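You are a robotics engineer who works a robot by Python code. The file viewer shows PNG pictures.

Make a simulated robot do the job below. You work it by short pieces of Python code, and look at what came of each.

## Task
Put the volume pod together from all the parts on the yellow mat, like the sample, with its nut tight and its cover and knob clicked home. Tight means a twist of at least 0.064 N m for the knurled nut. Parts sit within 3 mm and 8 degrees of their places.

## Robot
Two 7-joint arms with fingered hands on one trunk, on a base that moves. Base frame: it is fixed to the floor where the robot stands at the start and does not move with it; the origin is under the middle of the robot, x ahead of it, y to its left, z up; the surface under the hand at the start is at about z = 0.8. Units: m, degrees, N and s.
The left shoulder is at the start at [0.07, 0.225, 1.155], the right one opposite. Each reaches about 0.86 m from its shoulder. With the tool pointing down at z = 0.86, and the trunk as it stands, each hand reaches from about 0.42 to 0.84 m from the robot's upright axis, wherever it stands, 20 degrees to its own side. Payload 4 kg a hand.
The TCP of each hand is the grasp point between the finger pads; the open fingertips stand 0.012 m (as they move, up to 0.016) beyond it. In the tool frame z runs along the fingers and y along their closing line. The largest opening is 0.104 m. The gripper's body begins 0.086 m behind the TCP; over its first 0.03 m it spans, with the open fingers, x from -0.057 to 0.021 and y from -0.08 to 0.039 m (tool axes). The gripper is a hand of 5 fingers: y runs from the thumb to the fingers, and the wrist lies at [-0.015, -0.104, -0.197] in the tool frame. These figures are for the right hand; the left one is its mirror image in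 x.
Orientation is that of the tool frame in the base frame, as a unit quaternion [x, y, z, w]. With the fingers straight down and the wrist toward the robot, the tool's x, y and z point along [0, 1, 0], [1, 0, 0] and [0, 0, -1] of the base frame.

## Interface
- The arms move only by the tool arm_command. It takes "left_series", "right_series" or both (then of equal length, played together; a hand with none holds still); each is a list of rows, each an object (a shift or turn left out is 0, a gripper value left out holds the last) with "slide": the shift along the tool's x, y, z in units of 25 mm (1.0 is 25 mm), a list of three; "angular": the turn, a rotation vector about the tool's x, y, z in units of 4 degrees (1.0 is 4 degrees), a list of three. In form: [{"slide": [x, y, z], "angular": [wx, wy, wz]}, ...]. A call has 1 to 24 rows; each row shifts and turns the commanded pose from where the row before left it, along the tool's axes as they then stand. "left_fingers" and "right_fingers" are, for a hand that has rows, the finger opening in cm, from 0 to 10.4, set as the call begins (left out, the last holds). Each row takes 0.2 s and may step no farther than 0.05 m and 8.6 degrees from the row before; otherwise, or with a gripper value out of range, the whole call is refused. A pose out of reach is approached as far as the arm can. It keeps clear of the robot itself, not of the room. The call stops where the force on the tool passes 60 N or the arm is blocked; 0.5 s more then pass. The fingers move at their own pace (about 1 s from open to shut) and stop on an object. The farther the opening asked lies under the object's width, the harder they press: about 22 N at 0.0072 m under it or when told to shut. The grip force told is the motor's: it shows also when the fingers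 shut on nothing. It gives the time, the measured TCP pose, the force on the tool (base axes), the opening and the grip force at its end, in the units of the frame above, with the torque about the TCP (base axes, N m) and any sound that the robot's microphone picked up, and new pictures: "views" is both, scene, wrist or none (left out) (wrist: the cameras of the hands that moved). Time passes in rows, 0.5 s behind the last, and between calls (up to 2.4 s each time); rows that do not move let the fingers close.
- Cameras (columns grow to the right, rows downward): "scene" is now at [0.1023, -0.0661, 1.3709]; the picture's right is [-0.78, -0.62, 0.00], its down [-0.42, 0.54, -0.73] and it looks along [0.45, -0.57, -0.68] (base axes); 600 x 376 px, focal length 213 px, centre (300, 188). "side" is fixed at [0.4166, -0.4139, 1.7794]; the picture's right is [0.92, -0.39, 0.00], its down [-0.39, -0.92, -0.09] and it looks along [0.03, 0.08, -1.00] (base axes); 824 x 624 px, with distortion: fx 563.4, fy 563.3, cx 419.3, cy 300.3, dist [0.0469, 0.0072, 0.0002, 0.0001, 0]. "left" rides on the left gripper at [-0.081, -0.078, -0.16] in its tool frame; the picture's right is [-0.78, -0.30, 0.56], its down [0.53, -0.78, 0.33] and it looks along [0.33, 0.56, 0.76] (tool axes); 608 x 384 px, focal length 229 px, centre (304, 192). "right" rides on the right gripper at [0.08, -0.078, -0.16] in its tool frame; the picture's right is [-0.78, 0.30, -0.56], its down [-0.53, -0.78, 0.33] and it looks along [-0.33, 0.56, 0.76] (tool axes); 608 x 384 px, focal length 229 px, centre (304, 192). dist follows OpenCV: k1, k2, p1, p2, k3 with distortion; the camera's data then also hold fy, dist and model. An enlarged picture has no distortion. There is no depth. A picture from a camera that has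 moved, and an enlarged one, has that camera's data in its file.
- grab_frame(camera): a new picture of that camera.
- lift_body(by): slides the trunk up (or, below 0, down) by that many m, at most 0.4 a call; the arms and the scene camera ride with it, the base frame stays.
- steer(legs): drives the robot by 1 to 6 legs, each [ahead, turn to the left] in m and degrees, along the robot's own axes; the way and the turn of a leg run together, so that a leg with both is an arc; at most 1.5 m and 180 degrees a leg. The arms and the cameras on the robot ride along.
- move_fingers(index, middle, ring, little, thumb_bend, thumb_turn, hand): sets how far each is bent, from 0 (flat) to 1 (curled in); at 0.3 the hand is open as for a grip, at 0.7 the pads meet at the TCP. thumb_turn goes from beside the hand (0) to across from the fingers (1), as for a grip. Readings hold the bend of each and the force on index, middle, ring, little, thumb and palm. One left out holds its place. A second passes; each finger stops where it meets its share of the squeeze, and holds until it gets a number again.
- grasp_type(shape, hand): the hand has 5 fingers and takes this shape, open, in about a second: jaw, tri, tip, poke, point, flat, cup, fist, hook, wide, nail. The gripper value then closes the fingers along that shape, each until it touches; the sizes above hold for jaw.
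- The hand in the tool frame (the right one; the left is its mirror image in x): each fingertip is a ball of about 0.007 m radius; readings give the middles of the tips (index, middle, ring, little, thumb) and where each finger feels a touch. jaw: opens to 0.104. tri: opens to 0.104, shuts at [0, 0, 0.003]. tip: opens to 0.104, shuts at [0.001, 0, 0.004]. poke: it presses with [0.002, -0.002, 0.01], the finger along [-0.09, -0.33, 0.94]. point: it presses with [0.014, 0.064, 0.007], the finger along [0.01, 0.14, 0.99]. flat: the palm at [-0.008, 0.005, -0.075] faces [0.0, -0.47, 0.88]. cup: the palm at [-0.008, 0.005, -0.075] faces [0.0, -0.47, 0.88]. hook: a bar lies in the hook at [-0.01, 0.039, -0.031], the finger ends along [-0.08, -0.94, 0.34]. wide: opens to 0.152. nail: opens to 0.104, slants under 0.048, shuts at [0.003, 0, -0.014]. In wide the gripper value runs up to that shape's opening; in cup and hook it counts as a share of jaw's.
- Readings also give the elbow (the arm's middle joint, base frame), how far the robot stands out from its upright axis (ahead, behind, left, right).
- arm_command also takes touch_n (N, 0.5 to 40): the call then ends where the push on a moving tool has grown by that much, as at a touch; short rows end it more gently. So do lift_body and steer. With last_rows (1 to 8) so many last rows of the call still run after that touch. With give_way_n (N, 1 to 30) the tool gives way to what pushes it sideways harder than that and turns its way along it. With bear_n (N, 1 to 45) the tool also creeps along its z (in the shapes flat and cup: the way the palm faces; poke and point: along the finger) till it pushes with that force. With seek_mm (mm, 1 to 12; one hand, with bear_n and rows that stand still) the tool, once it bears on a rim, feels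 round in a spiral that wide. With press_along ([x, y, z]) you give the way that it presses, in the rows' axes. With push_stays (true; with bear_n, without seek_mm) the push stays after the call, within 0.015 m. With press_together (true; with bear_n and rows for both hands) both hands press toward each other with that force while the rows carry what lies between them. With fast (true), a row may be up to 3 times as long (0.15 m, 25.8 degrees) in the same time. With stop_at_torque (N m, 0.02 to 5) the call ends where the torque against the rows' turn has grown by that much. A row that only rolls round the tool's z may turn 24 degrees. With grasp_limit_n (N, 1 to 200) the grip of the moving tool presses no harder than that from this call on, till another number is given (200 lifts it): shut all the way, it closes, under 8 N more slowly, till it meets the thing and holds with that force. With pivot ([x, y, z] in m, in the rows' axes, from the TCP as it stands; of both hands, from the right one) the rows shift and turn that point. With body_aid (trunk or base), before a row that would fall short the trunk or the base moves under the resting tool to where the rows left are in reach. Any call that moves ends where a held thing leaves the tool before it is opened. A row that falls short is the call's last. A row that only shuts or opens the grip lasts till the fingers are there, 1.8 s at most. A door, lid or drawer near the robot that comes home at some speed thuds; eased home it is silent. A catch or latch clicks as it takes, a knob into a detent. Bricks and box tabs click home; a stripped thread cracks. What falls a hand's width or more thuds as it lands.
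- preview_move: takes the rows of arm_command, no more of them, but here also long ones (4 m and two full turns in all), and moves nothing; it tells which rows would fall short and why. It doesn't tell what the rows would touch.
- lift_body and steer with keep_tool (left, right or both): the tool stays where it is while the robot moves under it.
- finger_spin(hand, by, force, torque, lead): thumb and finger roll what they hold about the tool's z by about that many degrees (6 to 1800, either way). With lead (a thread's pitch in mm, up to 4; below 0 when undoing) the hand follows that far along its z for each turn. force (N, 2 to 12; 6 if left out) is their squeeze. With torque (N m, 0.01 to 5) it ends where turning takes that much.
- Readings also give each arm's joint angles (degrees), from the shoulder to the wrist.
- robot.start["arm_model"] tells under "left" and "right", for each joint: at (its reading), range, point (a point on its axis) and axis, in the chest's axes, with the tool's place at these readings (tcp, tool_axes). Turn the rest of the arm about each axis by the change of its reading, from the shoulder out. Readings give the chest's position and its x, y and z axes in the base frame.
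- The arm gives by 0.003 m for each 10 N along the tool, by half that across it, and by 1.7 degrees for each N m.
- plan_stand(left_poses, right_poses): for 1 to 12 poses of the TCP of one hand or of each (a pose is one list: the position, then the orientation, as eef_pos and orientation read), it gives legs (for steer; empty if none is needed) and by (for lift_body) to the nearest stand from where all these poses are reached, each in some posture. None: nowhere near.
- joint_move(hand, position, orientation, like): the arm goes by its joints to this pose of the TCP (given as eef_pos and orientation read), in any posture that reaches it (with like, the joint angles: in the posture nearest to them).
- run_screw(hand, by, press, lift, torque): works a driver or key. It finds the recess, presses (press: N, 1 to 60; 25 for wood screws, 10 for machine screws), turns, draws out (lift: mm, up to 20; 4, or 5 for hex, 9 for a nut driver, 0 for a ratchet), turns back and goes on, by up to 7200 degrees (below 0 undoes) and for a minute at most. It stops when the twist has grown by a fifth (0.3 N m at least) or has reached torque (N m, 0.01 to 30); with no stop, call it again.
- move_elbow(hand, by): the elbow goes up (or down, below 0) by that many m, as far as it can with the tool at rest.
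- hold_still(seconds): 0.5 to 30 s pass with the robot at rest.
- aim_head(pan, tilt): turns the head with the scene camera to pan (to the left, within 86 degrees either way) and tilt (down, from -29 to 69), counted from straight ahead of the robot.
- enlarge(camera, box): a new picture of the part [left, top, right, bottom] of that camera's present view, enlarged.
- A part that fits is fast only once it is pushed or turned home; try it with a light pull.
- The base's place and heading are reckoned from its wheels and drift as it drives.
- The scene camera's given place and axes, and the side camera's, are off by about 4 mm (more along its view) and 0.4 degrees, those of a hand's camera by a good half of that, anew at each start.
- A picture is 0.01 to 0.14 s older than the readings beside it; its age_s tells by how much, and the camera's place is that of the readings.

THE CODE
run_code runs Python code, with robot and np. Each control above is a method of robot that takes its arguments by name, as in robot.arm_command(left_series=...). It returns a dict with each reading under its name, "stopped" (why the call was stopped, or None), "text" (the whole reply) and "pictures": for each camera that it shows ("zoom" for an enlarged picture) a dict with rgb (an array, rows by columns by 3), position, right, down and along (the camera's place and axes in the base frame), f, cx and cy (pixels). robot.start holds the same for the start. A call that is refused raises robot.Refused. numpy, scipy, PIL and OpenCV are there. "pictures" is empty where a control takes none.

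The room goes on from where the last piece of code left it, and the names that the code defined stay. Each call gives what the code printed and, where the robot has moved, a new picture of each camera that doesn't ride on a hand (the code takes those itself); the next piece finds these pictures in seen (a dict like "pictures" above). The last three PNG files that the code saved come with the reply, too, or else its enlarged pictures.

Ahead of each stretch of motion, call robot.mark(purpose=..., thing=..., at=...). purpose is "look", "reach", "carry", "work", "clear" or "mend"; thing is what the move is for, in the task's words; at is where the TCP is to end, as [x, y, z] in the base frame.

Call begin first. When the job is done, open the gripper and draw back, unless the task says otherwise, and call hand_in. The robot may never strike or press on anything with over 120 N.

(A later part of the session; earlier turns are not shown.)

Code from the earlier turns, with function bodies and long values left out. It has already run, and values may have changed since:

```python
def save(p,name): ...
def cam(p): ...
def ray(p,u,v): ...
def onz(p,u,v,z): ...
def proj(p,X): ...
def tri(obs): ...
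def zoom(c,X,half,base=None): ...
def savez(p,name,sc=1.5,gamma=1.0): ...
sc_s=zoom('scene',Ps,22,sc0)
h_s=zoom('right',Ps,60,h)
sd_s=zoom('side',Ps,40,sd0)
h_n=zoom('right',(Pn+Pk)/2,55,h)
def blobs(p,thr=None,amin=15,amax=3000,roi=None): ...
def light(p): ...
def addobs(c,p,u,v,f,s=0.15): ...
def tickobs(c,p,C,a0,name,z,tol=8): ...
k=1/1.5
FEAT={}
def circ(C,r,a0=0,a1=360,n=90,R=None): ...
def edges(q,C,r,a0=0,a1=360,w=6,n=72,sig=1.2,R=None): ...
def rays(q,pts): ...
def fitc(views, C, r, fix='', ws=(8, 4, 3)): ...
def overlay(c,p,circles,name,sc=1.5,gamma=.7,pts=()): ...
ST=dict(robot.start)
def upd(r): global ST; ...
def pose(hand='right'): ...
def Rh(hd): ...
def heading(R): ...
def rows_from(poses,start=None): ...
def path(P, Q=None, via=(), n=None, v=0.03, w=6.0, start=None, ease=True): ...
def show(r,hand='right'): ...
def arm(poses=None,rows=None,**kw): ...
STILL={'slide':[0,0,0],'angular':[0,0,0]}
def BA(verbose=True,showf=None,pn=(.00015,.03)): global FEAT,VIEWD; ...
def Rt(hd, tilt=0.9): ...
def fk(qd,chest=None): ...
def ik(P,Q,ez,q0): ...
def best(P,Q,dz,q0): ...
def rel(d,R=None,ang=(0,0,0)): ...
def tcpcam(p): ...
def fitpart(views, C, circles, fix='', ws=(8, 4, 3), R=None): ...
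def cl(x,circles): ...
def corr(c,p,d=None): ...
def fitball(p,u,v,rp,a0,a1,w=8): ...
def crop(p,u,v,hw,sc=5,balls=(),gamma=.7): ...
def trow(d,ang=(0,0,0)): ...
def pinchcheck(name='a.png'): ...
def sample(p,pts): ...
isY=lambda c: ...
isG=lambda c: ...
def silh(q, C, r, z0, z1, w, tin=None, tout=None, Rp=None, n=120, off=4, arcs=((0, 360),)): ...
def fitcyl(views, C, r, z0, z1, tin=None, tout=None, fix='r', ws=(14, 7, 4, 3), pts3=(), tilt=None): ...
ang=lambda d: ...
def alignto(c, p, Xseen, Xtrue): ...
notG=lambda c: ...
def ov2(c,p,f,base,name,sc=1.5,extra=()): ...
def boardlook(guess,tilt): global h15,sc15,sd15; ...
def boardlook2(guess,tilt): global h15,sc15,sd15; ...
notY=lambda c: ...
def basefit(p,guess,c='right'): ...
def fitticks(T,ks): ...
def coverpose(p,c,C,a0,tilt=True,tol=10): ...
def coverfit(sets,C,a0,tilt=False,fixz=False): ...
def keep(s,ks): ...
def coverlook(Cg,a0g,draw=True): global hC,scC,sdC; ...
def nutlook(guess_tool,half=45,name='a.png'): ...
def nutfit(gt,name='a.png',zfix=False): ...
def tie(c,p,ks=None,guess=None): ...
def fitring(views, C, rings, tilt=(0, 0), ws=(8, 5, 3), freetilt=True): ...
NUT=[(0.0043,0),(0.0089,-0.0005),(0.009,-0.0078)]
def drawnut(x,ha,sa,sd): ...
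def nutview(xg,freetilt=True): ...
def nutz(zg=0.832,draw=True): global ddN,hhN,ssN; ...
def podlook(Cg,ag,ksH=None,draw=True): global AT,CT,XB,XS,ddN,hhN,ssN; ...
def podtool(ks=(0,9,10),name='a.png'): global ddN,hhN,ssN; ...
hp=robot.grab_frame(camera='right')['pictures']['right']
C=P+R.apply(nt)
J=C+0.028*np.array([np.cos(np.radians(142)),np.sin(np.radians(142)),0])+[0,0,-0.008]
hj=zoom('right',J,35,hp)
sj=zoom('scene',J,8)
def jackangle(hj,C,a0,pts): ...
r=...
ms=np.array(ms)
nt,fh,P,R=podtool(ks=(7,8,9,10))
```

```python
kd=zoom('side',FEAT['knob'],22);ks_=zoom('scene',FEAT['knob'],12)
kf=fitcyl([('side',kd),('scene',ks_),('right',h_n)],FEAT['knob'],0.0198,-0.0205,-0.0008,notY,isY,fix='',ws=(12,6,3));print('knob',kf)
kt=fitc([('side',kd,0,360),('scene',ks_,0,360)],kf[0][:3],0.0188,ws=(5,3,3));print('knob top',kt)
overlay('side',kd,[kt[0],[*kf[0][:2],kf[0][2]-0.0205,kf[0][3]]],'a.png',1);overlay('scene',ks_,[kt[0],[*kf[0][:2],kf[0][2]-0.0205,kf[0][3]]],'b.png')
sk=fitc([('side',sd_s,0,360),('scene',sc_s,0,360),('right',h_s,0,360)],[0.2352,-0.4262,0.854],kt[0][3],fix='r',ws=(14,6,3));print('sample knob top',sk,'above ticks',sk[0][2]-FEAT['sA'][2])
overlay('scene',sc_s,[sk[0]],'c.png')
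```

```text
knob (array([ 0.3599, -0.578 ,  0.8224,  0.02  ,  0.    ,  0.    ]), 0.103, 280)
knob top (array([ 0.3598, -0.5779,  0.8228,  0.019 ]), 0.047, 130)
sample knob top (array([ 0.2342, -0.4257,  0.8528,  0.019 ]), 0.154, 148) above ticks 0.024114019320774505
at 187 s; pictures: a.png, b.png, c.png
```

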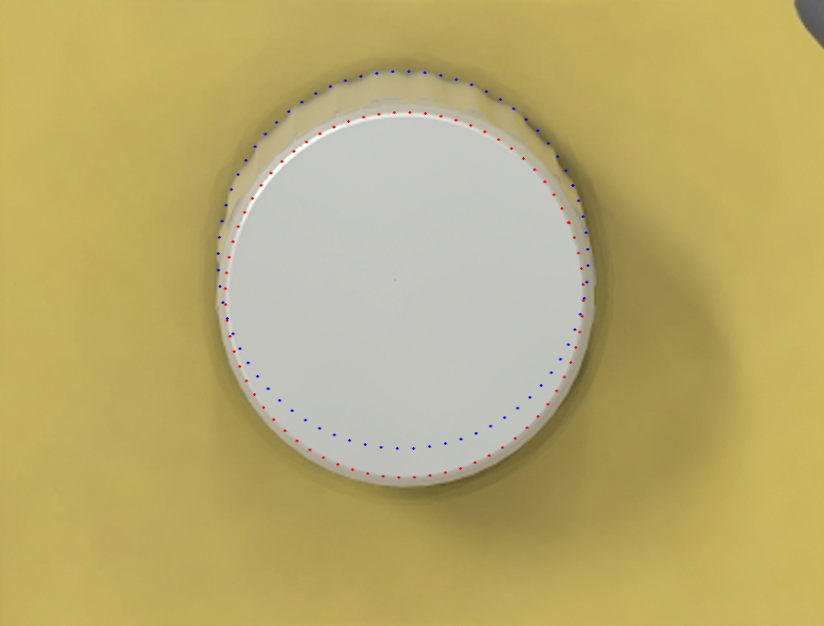

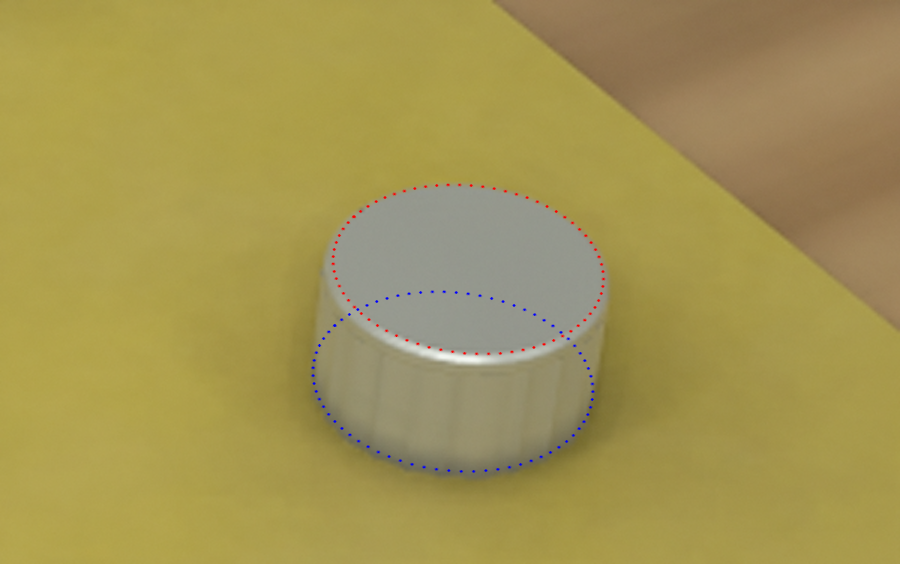

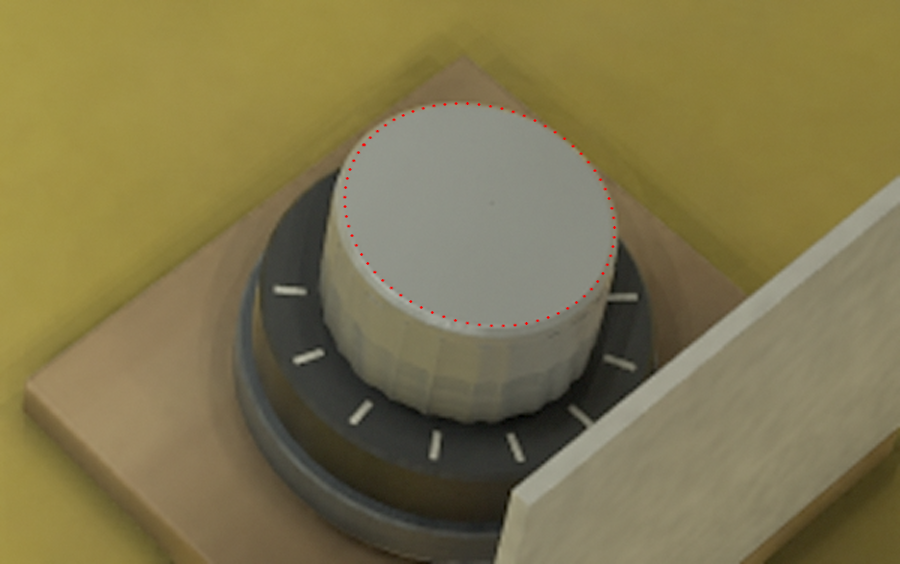

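```python
KN=np.array([0.3598,-0.5779,0.8228])
robot.mark(purpose="clear",thing="knurled nut",at=[0.511,-0.632,0.86])
r=arm(rows=[trow([0,0,-0.0012]),STILL],right_fingers=3.0)
robot.mark(purpose="reach",thing="knob",at=[float(KN[0]),float(KN[1]),0.817])
P,R=pose()
ps=path([KN[0],KN[1],0.855],Rh(0),via=[[P[0],P[1],0.87],[P[0],P[1],0.88],[KN[0]+0.02,KN[1]-0.01,0.88]],n=10,start=(P,R))
rows=rows_from(ps,start=(P,R));print(robot.preview_move(right_series=rows)['text'])
r=arm(rows=rows)
r=upd(robot.grasp_type(shape="tri",hand="right"));show(r)
hp=robot.grab_frame(camera='right')['pictures']['right'];P,R=tcpcam(hp);h22=zoom('right',KN+[0,0,-.008],50,hp)
kf=fitcyl([('right',h22)],KN,0.020,-0.0215,-0.001,notY,isY,fix='rz',ws=(30,14,6,3));print(kf,'in tool',R.inv().apply(kf[0][:3]-P)*1000)
overlay('right',h22,[[*kf[0][:3],0.019],[*kf[0][:2],kf[0][2]-0.0215,0.02]],'a.png')
sdP=zoom('side',[0.512,-0.627,0.82],26);scP=zoom('scene',[0.512,-0.627,0.825],14);savez(sdP,'b.png',1,.7);savez(scP,'c.png',1.5,.7)
```

```text
t 188.2 stopped None | pos [ 0.5135 -0.6328  0.8155] hd -0.65 z-axis [-0.0042  0.0099 -0.9999]
  F [-0.5, -0.2, -0.1] M [0.0, -0.05, 0.0] w 0.0298 grip 0.1 ff [0.1, 0.0, 0.0, 0.0, 0.0, 0.1]
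  tips [[0.0025, 0.0215, -0.0125], [-0.008, -0.0044, -0.0521], [-0.0256, -0.0051, -0.0621], [-0.0357, -0.0075, -0.0673], [0.001, -0.0238, -0.0142]]
  right_shape: nail | right_bend: [0.7, 0.97, 0.99, 1.0, 0.5, 1.0] | right_joint angles: [-42.5, 99.7, 22.6, 71.1, 118.8, -38.6, -23.6] | right_elbow: [0.1271, -0.5489, 1.0994] | right joints allow a turn about the tool's z of: [130.0, -30.0] | robot x, y, heading: [-0.0003, -0.0005, 0.1] | chest position: [-0.0008, -0.0007, 1.0627]
every row is in reach
right fingertips at the last pose, as now bent (base frame): [[0.38, -0.575, 0.869], [0.354, -0.584, 0.909], [0.353, -0.601, 0.918], [0.35, -0.612, 0.923], [0.334, -0.575, 0.87]]
t 190.7 stopped None | pos [ 0.3572 -0.5756  0.8551] hd -0.32 z-axis [-0.     -0.0057 -1.    ]
  F [0.0, -0.1, 0.1] M [0.03, -0.01, -0.01] w 0.0303 grip 0.1 ff [0.0, 0.1, 0.0, 0.0, 0.1, 0.0]
  tips [[0.0023, 0.0229, -0.0131], [-0.0079, -0.0044, -0.0472], [-0.0247, -0.0071, -0.0549], [-0.0368, -0.0077, -0.062], [0.002, -0.0228, -0.0146]]
  right_shape: nail | right_bend: [0.7, 0.93, 0.95, 0.96, 0.5, 1.0] | right_joint angles: [-28.9, 54.6, 58.9, 108.4, 73.0, -84.1, -12.2] | right_elbow: [-0.0073, -0.5047, 0.9031] | right joints allow a turn about the tool's z of: [170.0, -160.0] | robot x, y, heading: [-0.0003, -0.0005, 0.1] | chest position: [-0.0006, -0.0008, 1.0624]
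t 191.6 stopped None | pos [ 0.3574 -0.5756  0.855 ] hd -0.32 z-axis [-0.0014 -0.0042 -1.    ]
  F [-0.1, 0.0, 0.0] M [0.02, -0.02, -0.01] w 0.0947 grip 0.0 ff [0.1, 0.0, 0.1, 0.0, 0.0, 0.0]
  tips [[0.0081, 0.0577, 0.0032], [-0.0095, 0.0518, 0.0038], [-0.0247, -0.0071, -0.0549], [-0.0368, -0.0077, -0.062], [0.0015, -0.0589, 0.0016]]
  right_shape: tri | right_bend: [0.31, 0.36, 0.95, 0.96, 0.33, 0.97] | right_joint angles: [-28.9, 54.7, 58.8, 108.3, 73.1, -84.1, -12.2] | right_elbow: [-0.0066, -0.5048, 0.9044] | robot x, y, heading: [-0.0003, -0.0005, 0.1] | chest position: [-0.0007, -0.0008, 1.0624]
(array([ 0.3585, -0.5769,  0.8228,  0.02  ,  0.    ,  0.    ]), 0.075, 99) in tool [-2.0644  1.5743 31.0857]
at 194 s; pictures: scene, side, a.png, b.png, c.png
```

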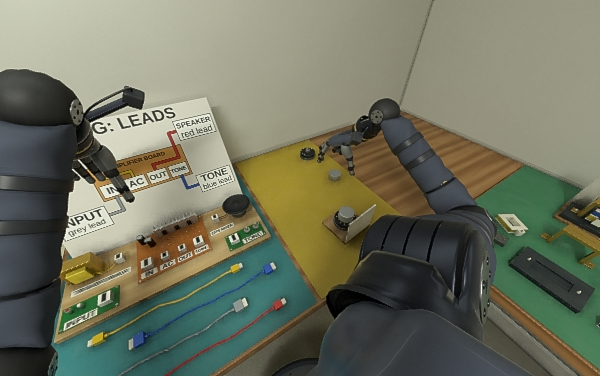

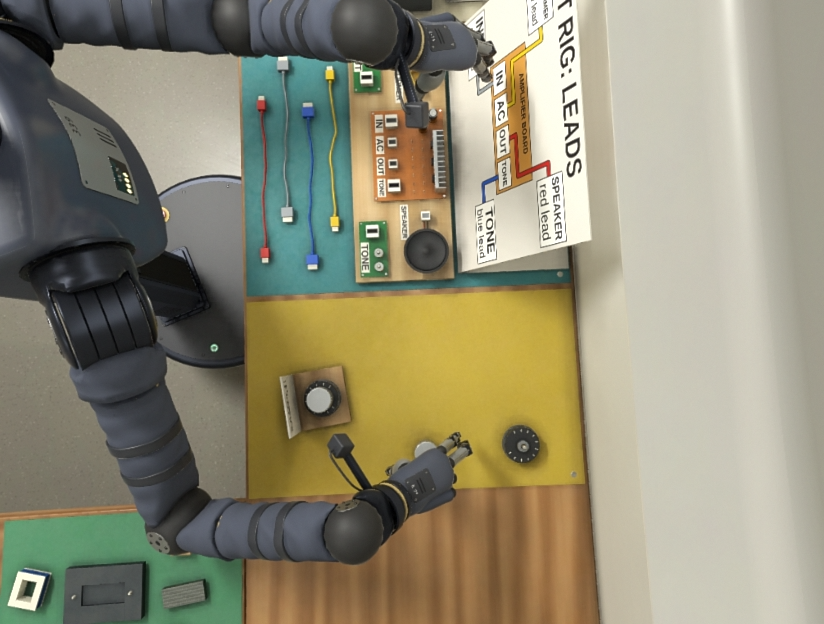

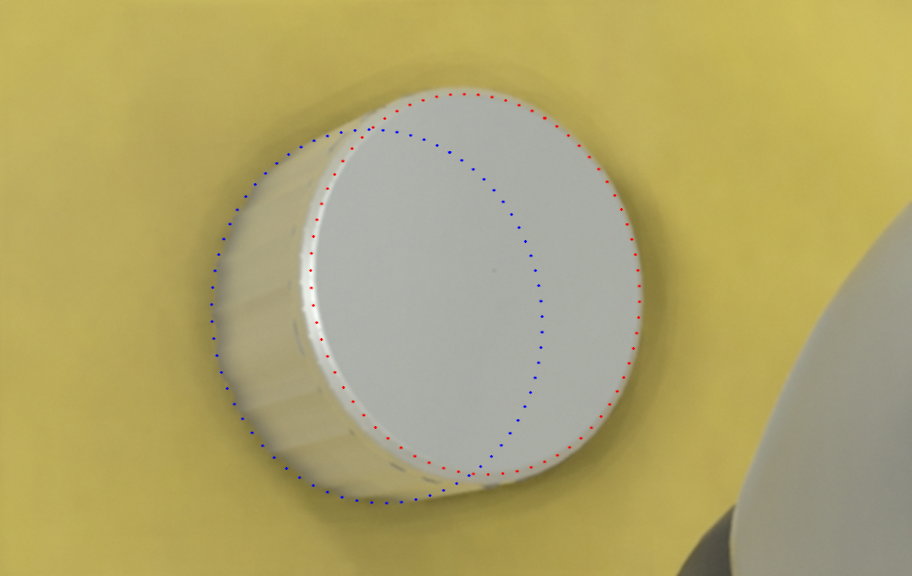

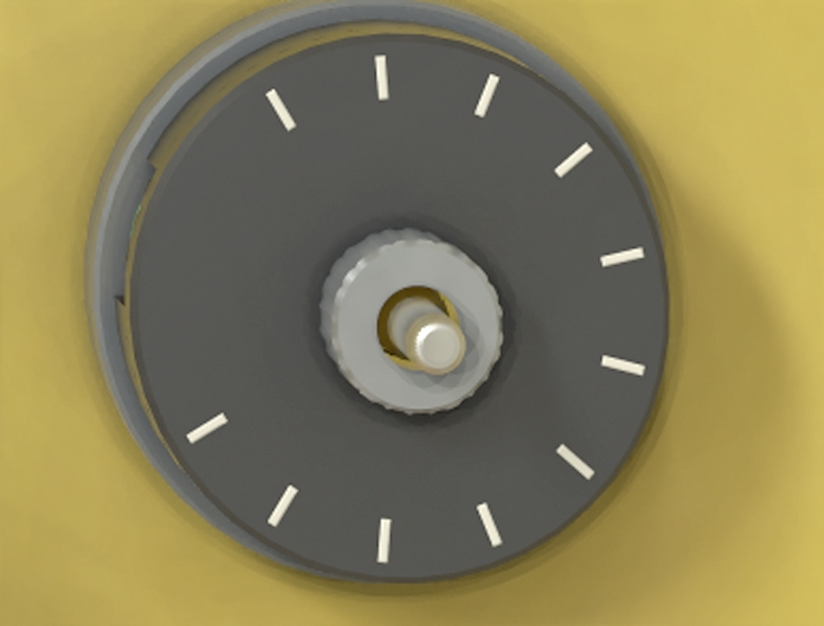

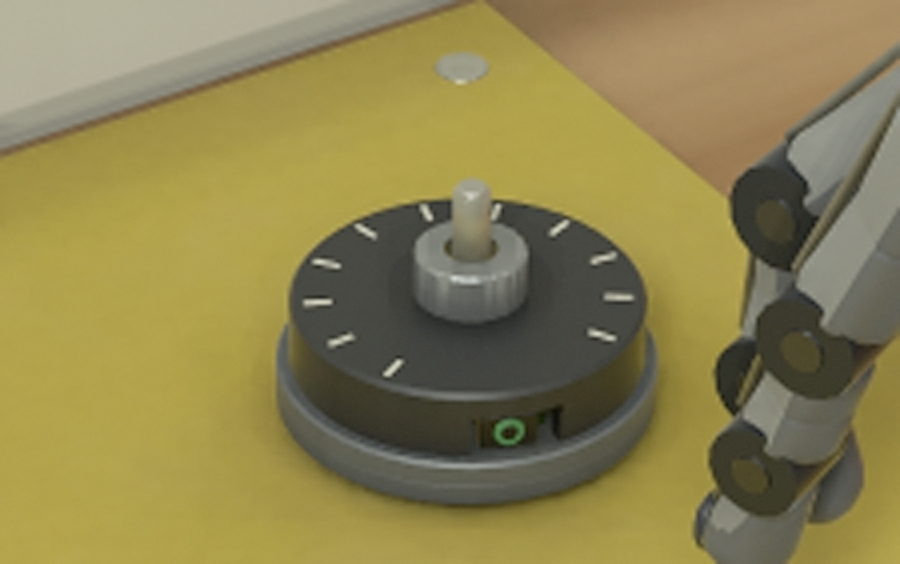

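```python
Cg=np.array([0.5118,-0.6275,0.8213])
cp=coverfit([coverpose(sdP,'side',Cg,187.7)],Cg,187.7,fixz=True);CT=cp[0][:3].copy();AT=cp[0][3];print(cp)
f2=coverfit([coverpose(scP,'scene',CT,AT)],CT,AT,fixz=True);sa=alignto('scene',scP,f2[0][:3],CT)
fn=fitring([('scene',sa,[(0,60,190),(2,70,180)]),('side',sdP,[(0,30,200),(2,80,160)])],[*CT[:2],0.8295],NUT,ws=(7,4,3),freetilt=False);print('nut rel cover',(fn[0][:3]-CT)*1000,fn[1:])
X,e=tri([(corr('side',sdP),438,346),(corr('scene',sa),471.5*k,189*k)]);print('shaft top',(X-CT)*1000,e)
stp=fitc([('side',sdP,-200,40)],[X[0],X[1],0.8400],0.003,fix='zr',ws=(5,3));XS=stp[0][:2].copy();print((XS-CT[:2])*1000)
r=upd(robot.move_elbow(hand='right',by=0.09));show(r)
hp=robot.grab_frame(camera='right')['pictures']['right'];P,R=tcpcam(hp);h22=zoom('right',KN+[0,0,-.008],50,hp)
kf=fitcyl([('right',h22)],KN,0.020,-0.0215,-0.001,notY,isY,fix='rz',ws=(30,14,6,3));kt=R.inv().apply(kf[0][:3]-P);print('in tool',kt*1000)
d=kt-np.array([-0.0005,0.0,-0.0055])
r=arm(rows=[trow([d[0]*.5,d[1]*.5,d[2]*.12]),trow([d[0]*.5,d[1]*.5,d[2]*.22]),trow([0,0,d[2]*.26]),trow([0,0,d[2]*.22]),trow([0,0,d[2]*.12]),trow([0,0,d[2]*.06])],right_fingers=5.2)
hp=robot.grab_frame(camera='right')['pictures']['right'];P,R=tcpcam(hp);h23=zoom('right',P,70,hp)
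kf=fitcyl([('right',h23)],P+[0,0,0.0055],0.020,-0.0215,-0.001,notY,isY,fix='r',ws=(25,12,6,3));kt=R.inv().apply(kf[0][:3]-P);print(kf[1:],'in tool',kt*1000)
overlay('right',h23,[[*kf[0][:3],0.019],[*kf[0][:2],kf[0][2]-0.0215,0.02]],'a.png')
```

```text
(array([  0.5111,  -0.6275,   0.8213, 187.7244,   0.    ,   0.    ]), 0.014, [[0, 1, 2, 3, 4, 5, 6, 7, 8, 9, 10]])
nut rel cover [ 0.0281 -0.7208  7.9163] (0.066, 106)
shaft top [ 0.1285 -0.7362 18.9668] [np.float64(0.08), np.float64(0.08)]
[-0.012  -0.7182]
t 197.8 stopped None | pos [ 0.3575 -0.5755  0.855 ] hd -0.32 z-axis [-0.0014 -0.0042 -1.    ]
  F [0.0, 0.4, -0.2] M [0.03, -0.03, -0.04] w 0.0961 grip 0.0 ff [0.1, 0.1, 0.1, 0.0, 0.0, 0.1]
  tips [[0.0084, 0.0575, 0.003], [-0.0075, 0.0583, 0.0037], [-0.0247, -0.0071, -0.0549], [-0.0368, -0.0077, -0.062], [0.0014, -0.0585, 0.0015]]
  right_shape: tri | right_bend: [0.31, 0.3, 0.95, 0.96, 0.34, 0.97] | right_joint angles: [-60.5, 62.6, 72.0, 108.4, 84.9, -65.6, -8.4] | right_elbow: [-0.0466, -0.5282, 0.991] | robot x, y, heading: [-0.0003, -0.0005, 0.1] | chest position: [0.0008, -0.0012, 1.0613]
in tool [-2.2184  1.4285 31.2323]
t 200.6 stopped None | pos [ 0.359  -0.5786  0.8179] hd -0.32 z-axis [-0.0014 -0.0042 -1.    ]
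  F [-0.5, 0.6, 0.0] M [-0.02, -0.02, 0.0] w 0.0516 grip 0.1 ff [0.0, 0.0, 0.0, 0.0, 0.0, 0.1]
  tips [[0.0092, 0.0329, 0.0044], [-0.0094, 0.0331, 0.0047], [-0.0247, -0.0071, -0.0549], [-0.0368, -0.0077, -0.062], [0.0004, -0.0334, 0.0031]]
  right_shape: tri | right_bend: [0.5, 0.5, 0.95, 0.96, 0.5, 1.0] | right_joint angles: [-47.7, 58.8, 60.3, 106.8, 79.0, -66.9, -11.3] | right_elbow: [-0.0377, -0.5174, 0.9504] | right joints allow a turn about the tool's z of: [170.0, -160.0] | robot x, y, heading: [-0.0003, -0.0005, 0.1] | chest position: [0.0007, -0.0014, 1.0616]
(0.059, 92) in tool [ 0.9055 -0.1267 -5.6417]
at 201 s; pictures: scene, side, a.png
```

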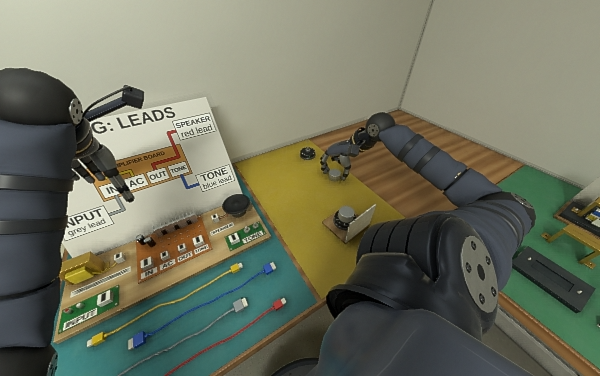

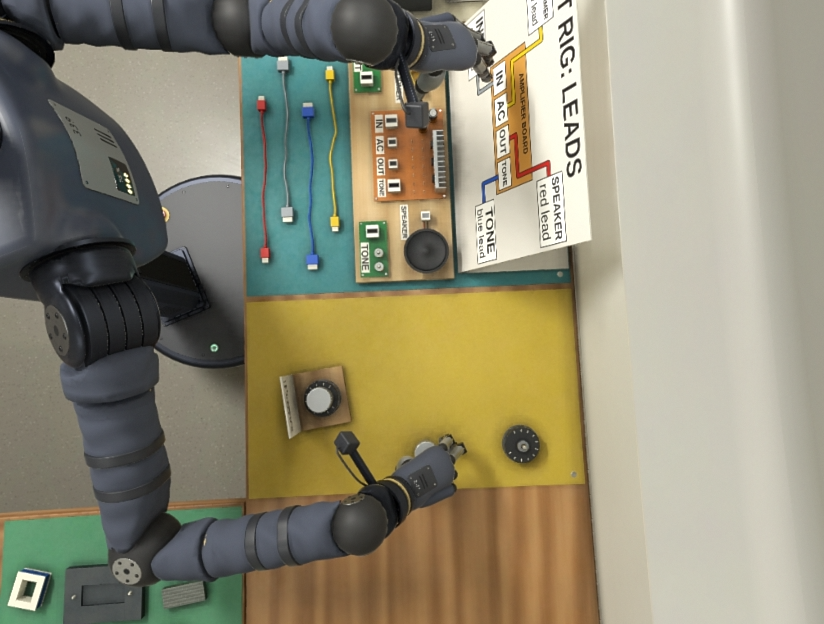

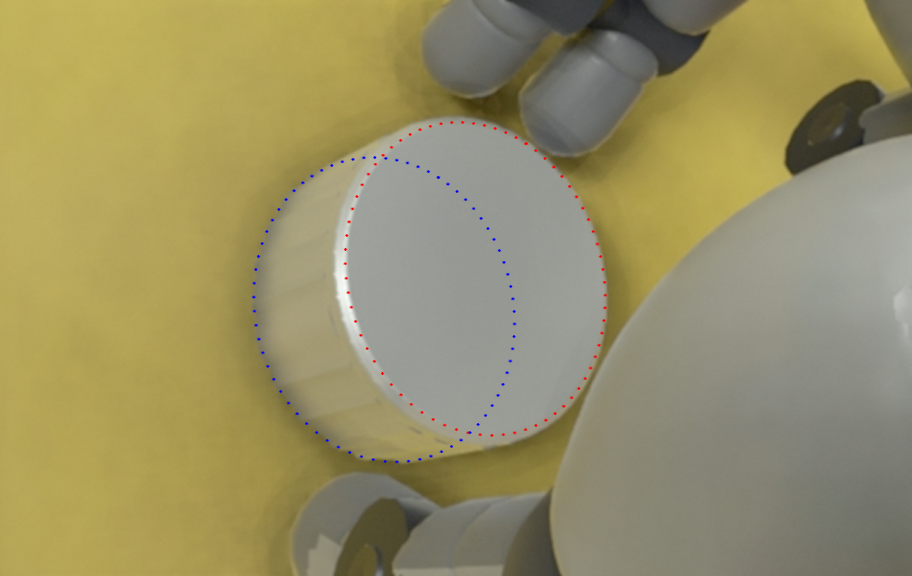

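```python
print(pose())
print(KN,CT,XS)
```

```text
(array([ 0.359 , -0.5786,  0.8179]), Rotation.from_matrix(array([[ 0.0057,  1.    , -0.0014],
                            [ 1.    , -0.0057, -0.0042],
                            [-0.0042, -0.0014, -1.    ]])))
[ 0.3598 -0.5779  0.8228] [ 0.5111 -0.6275  0.8213] [ 0.5111 -0.6282]
at 201 s; pictures: none, as the robot has not moved
```

```python
pr=robot.grab_frame(camera='right')['pictures']['right']
savez(pr,'a.png',2,0.8)
zs=zoom('side',np.array([0.44,-0.60,0.82]),150)
savez(zs,'b.png',1.2,0.8)
print(ST.get('text'))
```

```text
time: 200.6
left_eef_pos: [0.605, -0.0877, 0.9867]
left_orientation: [0.708, 0.707, 0.0, 0.0]
left_force: [-0.8, -0.4, 0.1]
left_moment: [0.02, 0.03, 0.0]
left_gripper_width: 0.1038
left_finger_force: 0.0
left_shape: jaw
left_bend: [0.3, 0.3, 0.3, 0.3, 0.3, 0.97]
left_finger forces: [0.0, 0.1, 0.1, 0.1, 0.0, 0.1]
left_fingertips: [[-0.0051, 0.058, 0.0031], [0.0111, 0.0586, 0.0036], [0.0281, 0.0598, -0.0003], [0.0427, 0.0569, -0.019], [-0.0004, -0.0594, 0.0021]]
left_joint angles: [71.5, -16.1, -36.0, 73.6, 9.0, -110.2, 41.3]
left_elbow: [0.3719, 0.1198, 0.9783]
right_eef_pos: [0.359, -0.5786, 0.8179]
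right_orientation: [0.709, 0.705, -0.002, 0.001]
right_force: [-0.5, 0.6, 0.0]
right_moment: [-0.02, -0.02, 0.0]
right_gripper_width: 0.0516
right_finger_force: 0.1
right_shape: tri
right_bend: [0.5, 0.5, 0.95, 0.96, 0.5, 1.0]
right_finger forces: [0.0, 0.0, 0.0, 0.0, 0.0, 0.1]
right_fingertips: [[0.0092, 0.0329, 0.0044], [-0.0094, 0.0331, 0.0047], [-0.0247, -0.0071, -0.0549], [-0.0368, -0.0077, -0.062], [0.0004, -0.0334, 0.0031]]
right_joint angles: [-47.7, 58.8, 60.3, 106.8, 79.0, -66.9, -11.3]
right_elbow: [-0.0377, -0.5174, 0.9504]
right joints allow a turn about the tool's z of: [170.0, -160.0]
trunk travel left (down, up): [-0.559, 0.381]
robot x, y, heading: [-0.0003, -0.0005, 0.1]
stands out: [0.68, 0.27, 0.308, 0.641]
chest position: [0.0007, -0.0014, 1.0616]
chest axes: [[1.0, 0.0, -0.0001], [0.0, 1.0, 0.0003], [0.0001, -0.0003, 1.0]]
head pan, tilt: [-51.6, 43.0]
at 201 s; pictures: a.png, b.png
```

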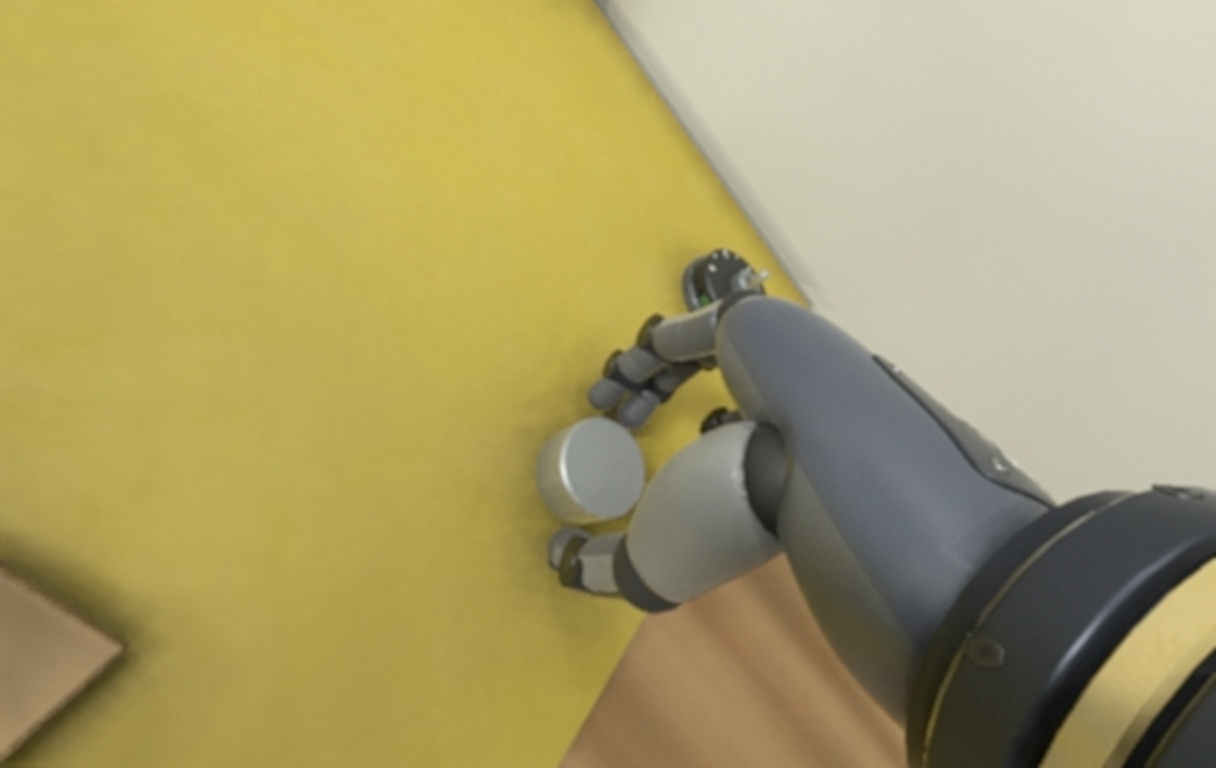

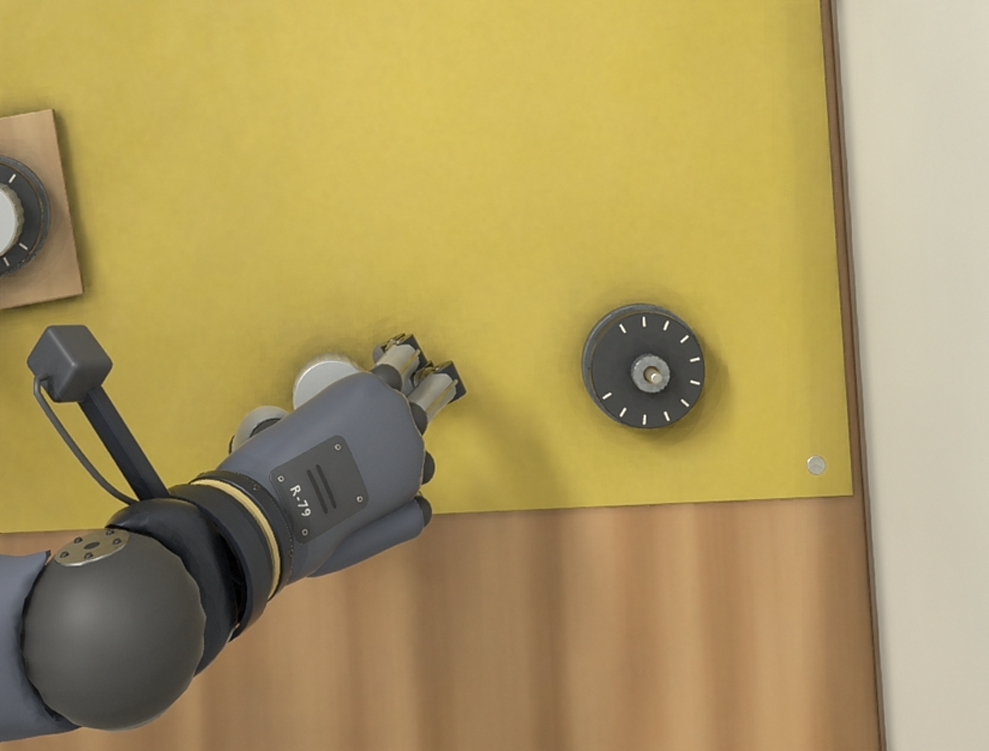

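```python
ps=robot.grab_frame(camera='side')['pictures']['side']
savez(ps,'a.png',1.5,0.8)
z1=zoom('side',np.array([*XS,0.835]),30)
savez(z1,'b.png',1.2,0.8)
q=corr('side',ps)
Xsamp=onz(q,*proj(q,np.array([0.44,-0.60,0.82]))[0]+np.array([-152,-48]),0.85)
print(Xsamp)
z2=zoom('side',Xsamp,45)
savez(z2,'c.png',1.2,0.8)
```

```text
[ 0.2434 -0.4276  0.85  ]
at 201 s; pictures: a.png, b.png, c.png
```

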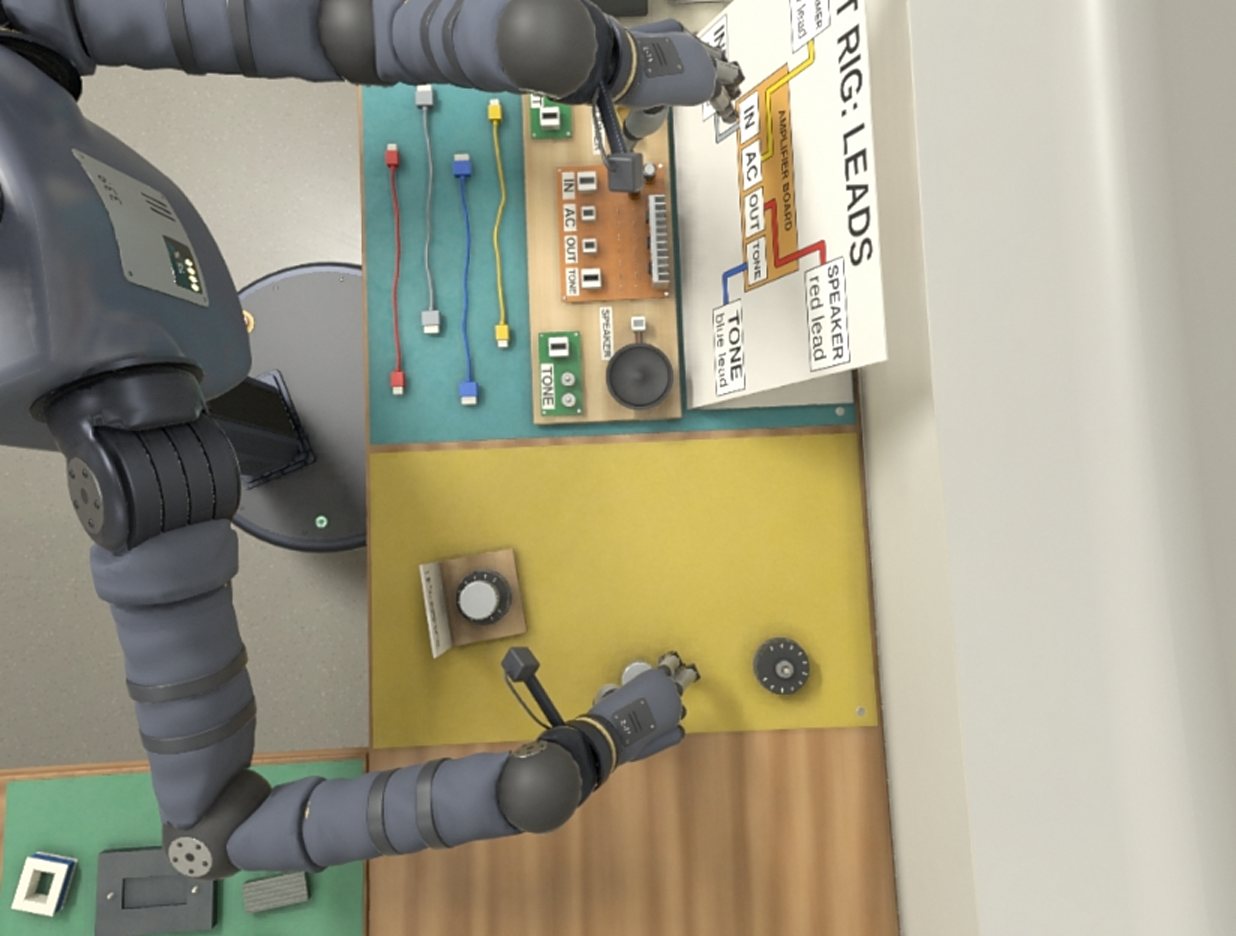

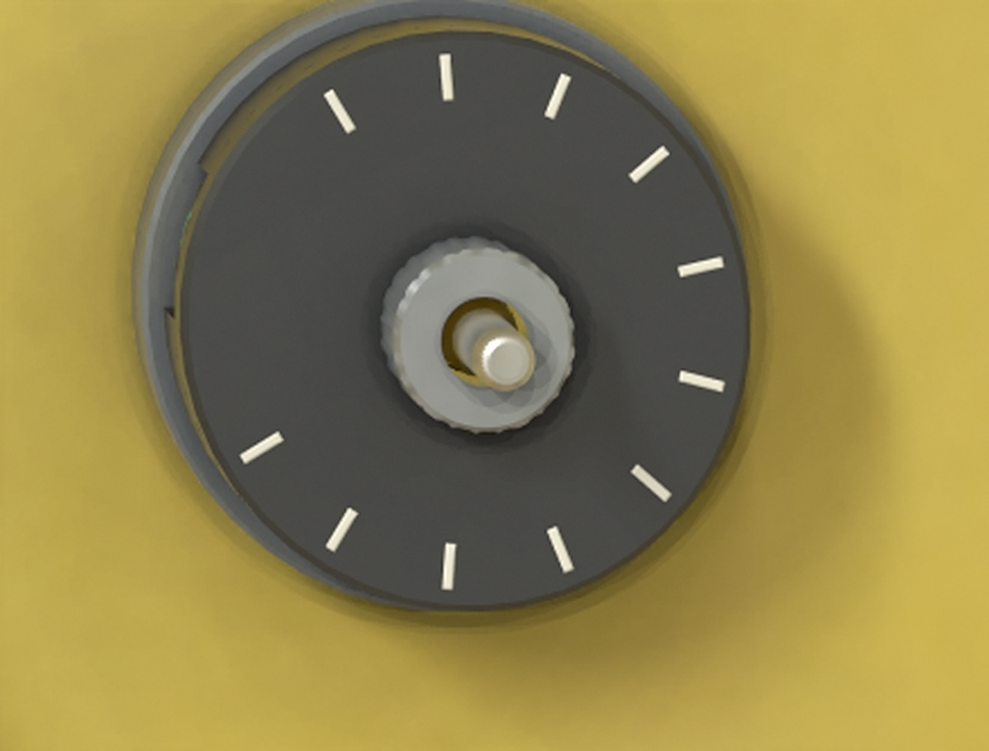

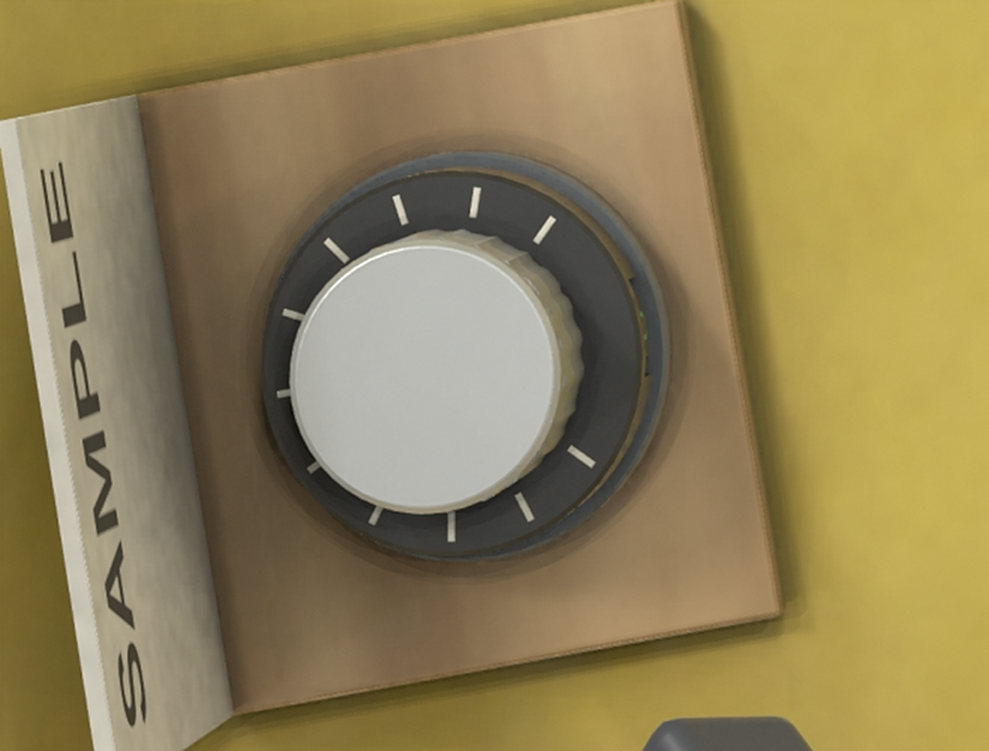

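```python
r=arm(rows=[STILL]*3,right_fingers=2.8,grasp_limit_n=16,views='wrist')
print(r['text'])
pr=r['pictures']['right']
Pc,Rc=tcpcam(pr);print(Pc,heading(Rc))
zr=zoom('right',KN,45)
savez(zr,'a.png',1.5,0.8)
f=fitcyl([('right',zr)],KN,0.020,-0.0215,-0.001,notY,isY,fix='r');print(f)
P2,R2=tcpcam(pr);print('in tool',R2.inv().apply(f[0][:3]-P2)*1000)
```

```text
t 202.0 stopped None | pos [ 0.3592 -0.5786  0.8179] hd -0.32 z-axis [-0.0014 -0.0042 -1.    ]
  F [0.8, 0.5, -0.5] M [-0.01, -0.01, -0.02] w 0.0336 grip 15.9 ff [7.6, 6.2, 0.1, 0.0, 14.0, 0.1]
  tips [[0.0091, 0.0238, 0.0039], [-0.0092, 0.0245, 0.0036], [-0.0242, -0.0068, -0.0626], [-0.0366, -0.007, -0.0685], [-0.0011, -0.0224, 0.0023]]
  right_mean force: [-0.02, 0.03, 0.03] | right_shape: tri | right_bend: [0.57, 0.58, 1.0, 1.0, 0.57, 1.0] | right_touch: [[0.0082, 0.0196, 0.0046], [-0.0063, 0.0195, 0.0029], -, -, [0.0011, -0.0179, 0.002]] | right_joint angles: [-47.8, 58.9, 60.3, 106.8, 79.0, -66.8, -11.3] | right_elbow: [-0.0385, -0.5164, 0.9521] | right joints allow a turn about the tool's z of: [170.0, -160.0] | robot x, y, heading: [-0.0003, -0.0005, 0.1] | chest position: [0.0008, -0.0014, 1.0616]
time: 202.0
left_eef_pos: [0.605, -0.0878, 0.9866]
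left_orientation: [0.708, 0.707, 0.0, 0.0]
left_force: [0.2, -0.1, -0.6]
left_mean force: [0.04, -0.12, -0.09]
left_moment: [-0.02, 0.01, 0.03]
left_gripper_width: 0.1038
left_finger_force: 0.2
left_shape: jaw
left_bend: [0.3, 0.3, 0.3, 0.3, 0.3, 0.97]
left_finger forces: [0.0, 0.1, 0.0, 0.0, 0.0, 0.1]
left_fingertips: [[-0.0051, 0.058, 0.0031], [0.0111, 0.0586, 0.0036], [0.0281, 0.0598, -0.0003], [0.0427, 0.0569, -0.019], [-0.0004, -0.0594, 0.0021]]
left_joint angles: [71.5, -16.1, -36.0, 73.6, 9.0, -110.2, 41.3]
left_elbow: [0.3719, 0.1198, 0.9783]
right_eef_pos: [0.3592, -0.5786, 0.8179]
right_orientation: [0.709, 0.705, -0.002, 0.001]
right_force: [0.8, 0.5, -0.5]
right_mean force: [-0.02, 0.03, 0.03]
right_moment: [-0.01, -0.01, -0.02]
right_gripper_width: 0.0336
right_finger_force: 15.9
right_shape: tri
right_bend: [0.57, 0.58, 1.0, 1.0, 0.57, 1.0]
right_finger forces: [7.6, 6.2, 0.1, 0.0, 14.0, 0.1]
right_fingertips: [[0.0091, 0.0238, 0.0039], [-0.0092, 0.0245, 0.0036], [-0.0242, -0.0068, -0.0626], [-0.0366, -0.007, -0.0685], [-0.0011, -0.0224, 0.0023]]
right_touch: [[0.0082, 0.0196, 0.0046], [-0.0063, 0.0195, 0.0029], -, -, [0.0011, -0.0179, 0.002]]
right_joint angles: [-47.8, 58.9, 60.3, 106.8, 79.0, -66.8, -11.3]
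right_elbow: [-0.0385, -0.5164, 0.9521]
right joints allow a turn about the tool's z of: [170.0, -160.0]
trunk travel left (down, up): [-0.559, 0.381]
robot x, y, heading: [-0.0003, -0.0005, 0.1]
stands out: [0.68, 0.27, 0.308, 0.641]
chest position: [0.0008, -0.0014, 1.0616]
chest axes: [[1.0, 0.0, -0.0002], [0.0, 1.0, 0.0003], [0.0002, -0.0003, 1.0]]
head pan, tilt: [-51.6, 43.0]
[ 0.3594 -0.5781  0.8163] -0.3583194278912959
(array([ 0.361 , -0.5771,  0.8221,  0.02  ,  0.    ,  0.    ]), 0.059, 71)
in tool [ 0.9781  1.651  -5.7914]
at 202 s; pictures: scene, side, a.png
```

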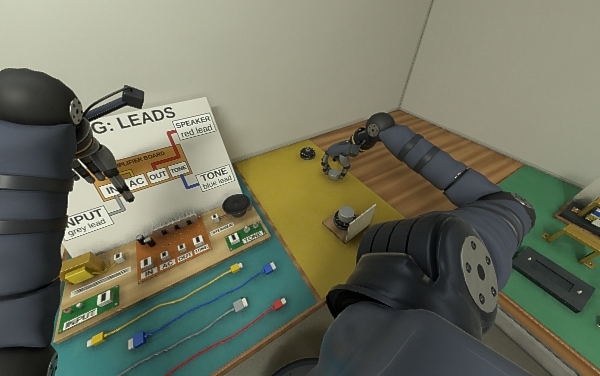

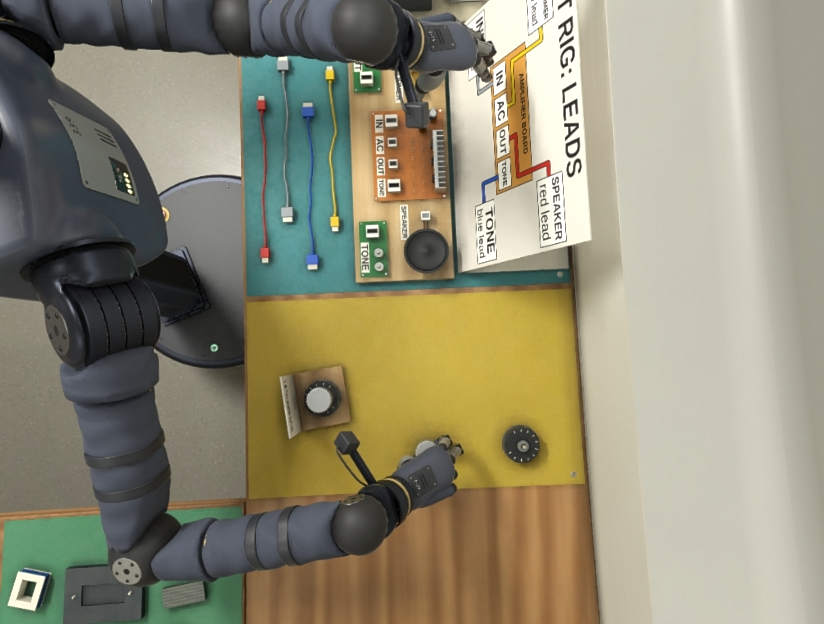

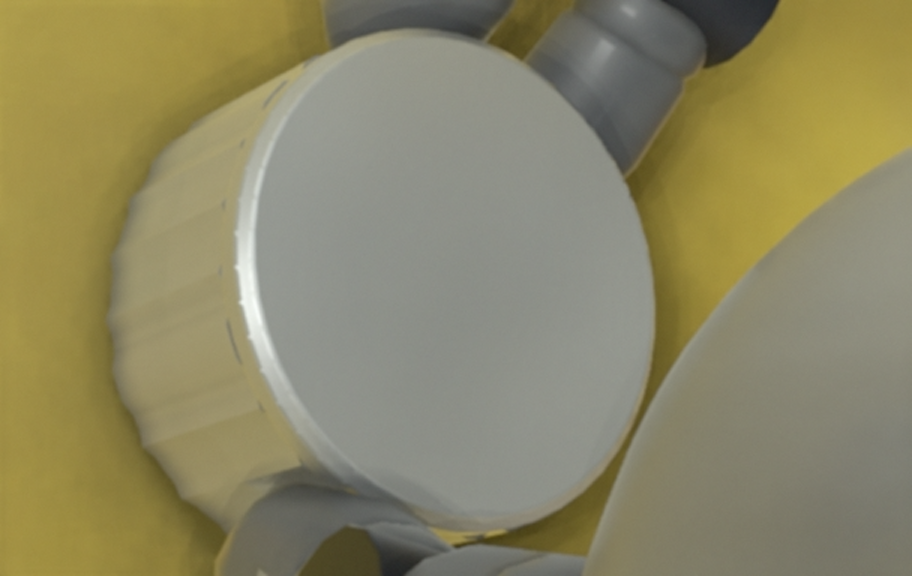

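```python
KT=np.array([0.0010,0.0016,-0.0058])
Q=Rh(18)
Pg=np.array([*XS,0.8685])-Q.apply(KT)+np.array([0,0,0.0012])
print(Pg)
p0,R0=pose()
ps_=path(Pg,Q,via=[p0+[0,0,0.065],[0.42,-0.598,0.90],[Pg[0],Pg[1],0.895]],n=12)
for P,_ in ps_: print(np.round(P,4))
rows=rows_from(ps_)
print(robot.preview_move(right_series=rows)['text'][:400])
robot.mark(purpose='carry',thing='knob',at=[float(Pg[0]),float(Pg[1]),0.8395])
r=arm(rows=rows,views='wrist')
pr=r['pictures']['right']
Pc,Rc=tcpcam(pr);print(Pc,heading(Rc),Rc.as_matrix()[:,2])
X=np.array([*XS,0.845])
zr=zoom('right',X,70);zs=zoom('side',X,34);zc=zoom('scene',X,25)
savez(zr,'a.png',1.5,0.8);savez(zs,'b.png',1.2,0.8);savez(zc,'c.png',1.5,0.8)
```

```text
[ 0.5099 -0.6296  0.8639]
[ 0.3598 -0.5788  0.8279]
[ 0.3628 -0.5798  0.8415]
[ 0.3706 -0.5823  0.8565]
[ 0.384  -0.5867  0.8699]
[ 0.4016 -0.5926  0.8797]
[ 0.4216 -0.5993  0.8857]
[ 0.4421 -0.6062  0.8885]
[ 0.4621 -0.6131  0.8886]
[ 0.4803 -0.6194  0.886 ]
[ 0.4958 -0.6247  0.881 ]
[ 0.5065 -0.6284  0.873 ]
[ 0.5099 -0.6296  0.8639]
every row is in reach
right fingertips at the last pose, as now bent (base frame): [[0.53, -0.613, 0.861], [0.536, -0.63, 0.862], [0.512, -0.655, 0.928], [0.515, -0.665, 0.933], [0.489, -0.637, 0.863]]
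t 205.5 stopped None | pos [ 0.5082 -0.6282  0.8637] hd 18.23 z-axis [ 0.0009 -0.0056 -1.    ]
  F [-0.2, 0.2, -1.5] M [0.05, 0.0, 0.0] w 0.0333 grip 16.3 ff [7.8, 6.6, 0.0, 0.0, 14.0, 0.0]
  tips [[0.0091, 0.0238, 0.0039], [-0.0093, 0.0219, 0.0034], [-0.0257, -0.0036, -0.064], [-0.0363, -0.0063, -0.0716], [0.0004, -0.0228, 0.0019]]
  right_shape: tri | right_bend: [0.57, 0.58, 1.0, 1.0, 0.57, 1.0] | right_touch: [[0.0076, 0.0202, 0.0039], [-0.0066, 0.0187, 0.0029], -, -, [0.0006, -0.0178, 0.0019]] | right_joint angles: [-51.4, 99.2, 42.0, 63.7, 125.9, -56.1, -47.9] | right_elbow: [0.1315, -0.5484, 1.0911] | right joints allow a turn about the tool's z of: [160.0, -30.0] | robot x, y, heading: [-0.0003, -0.0005, 0.1] | chest position: [0.0008, -0.0014, 1.0616]
[ 0.509  -0.6257  0.8632] 18.095875110180682 [ 0.0013 -0.0054 -1.    ]
at 206 s; pictures: scene, side, a.png, b.png, c.png
```

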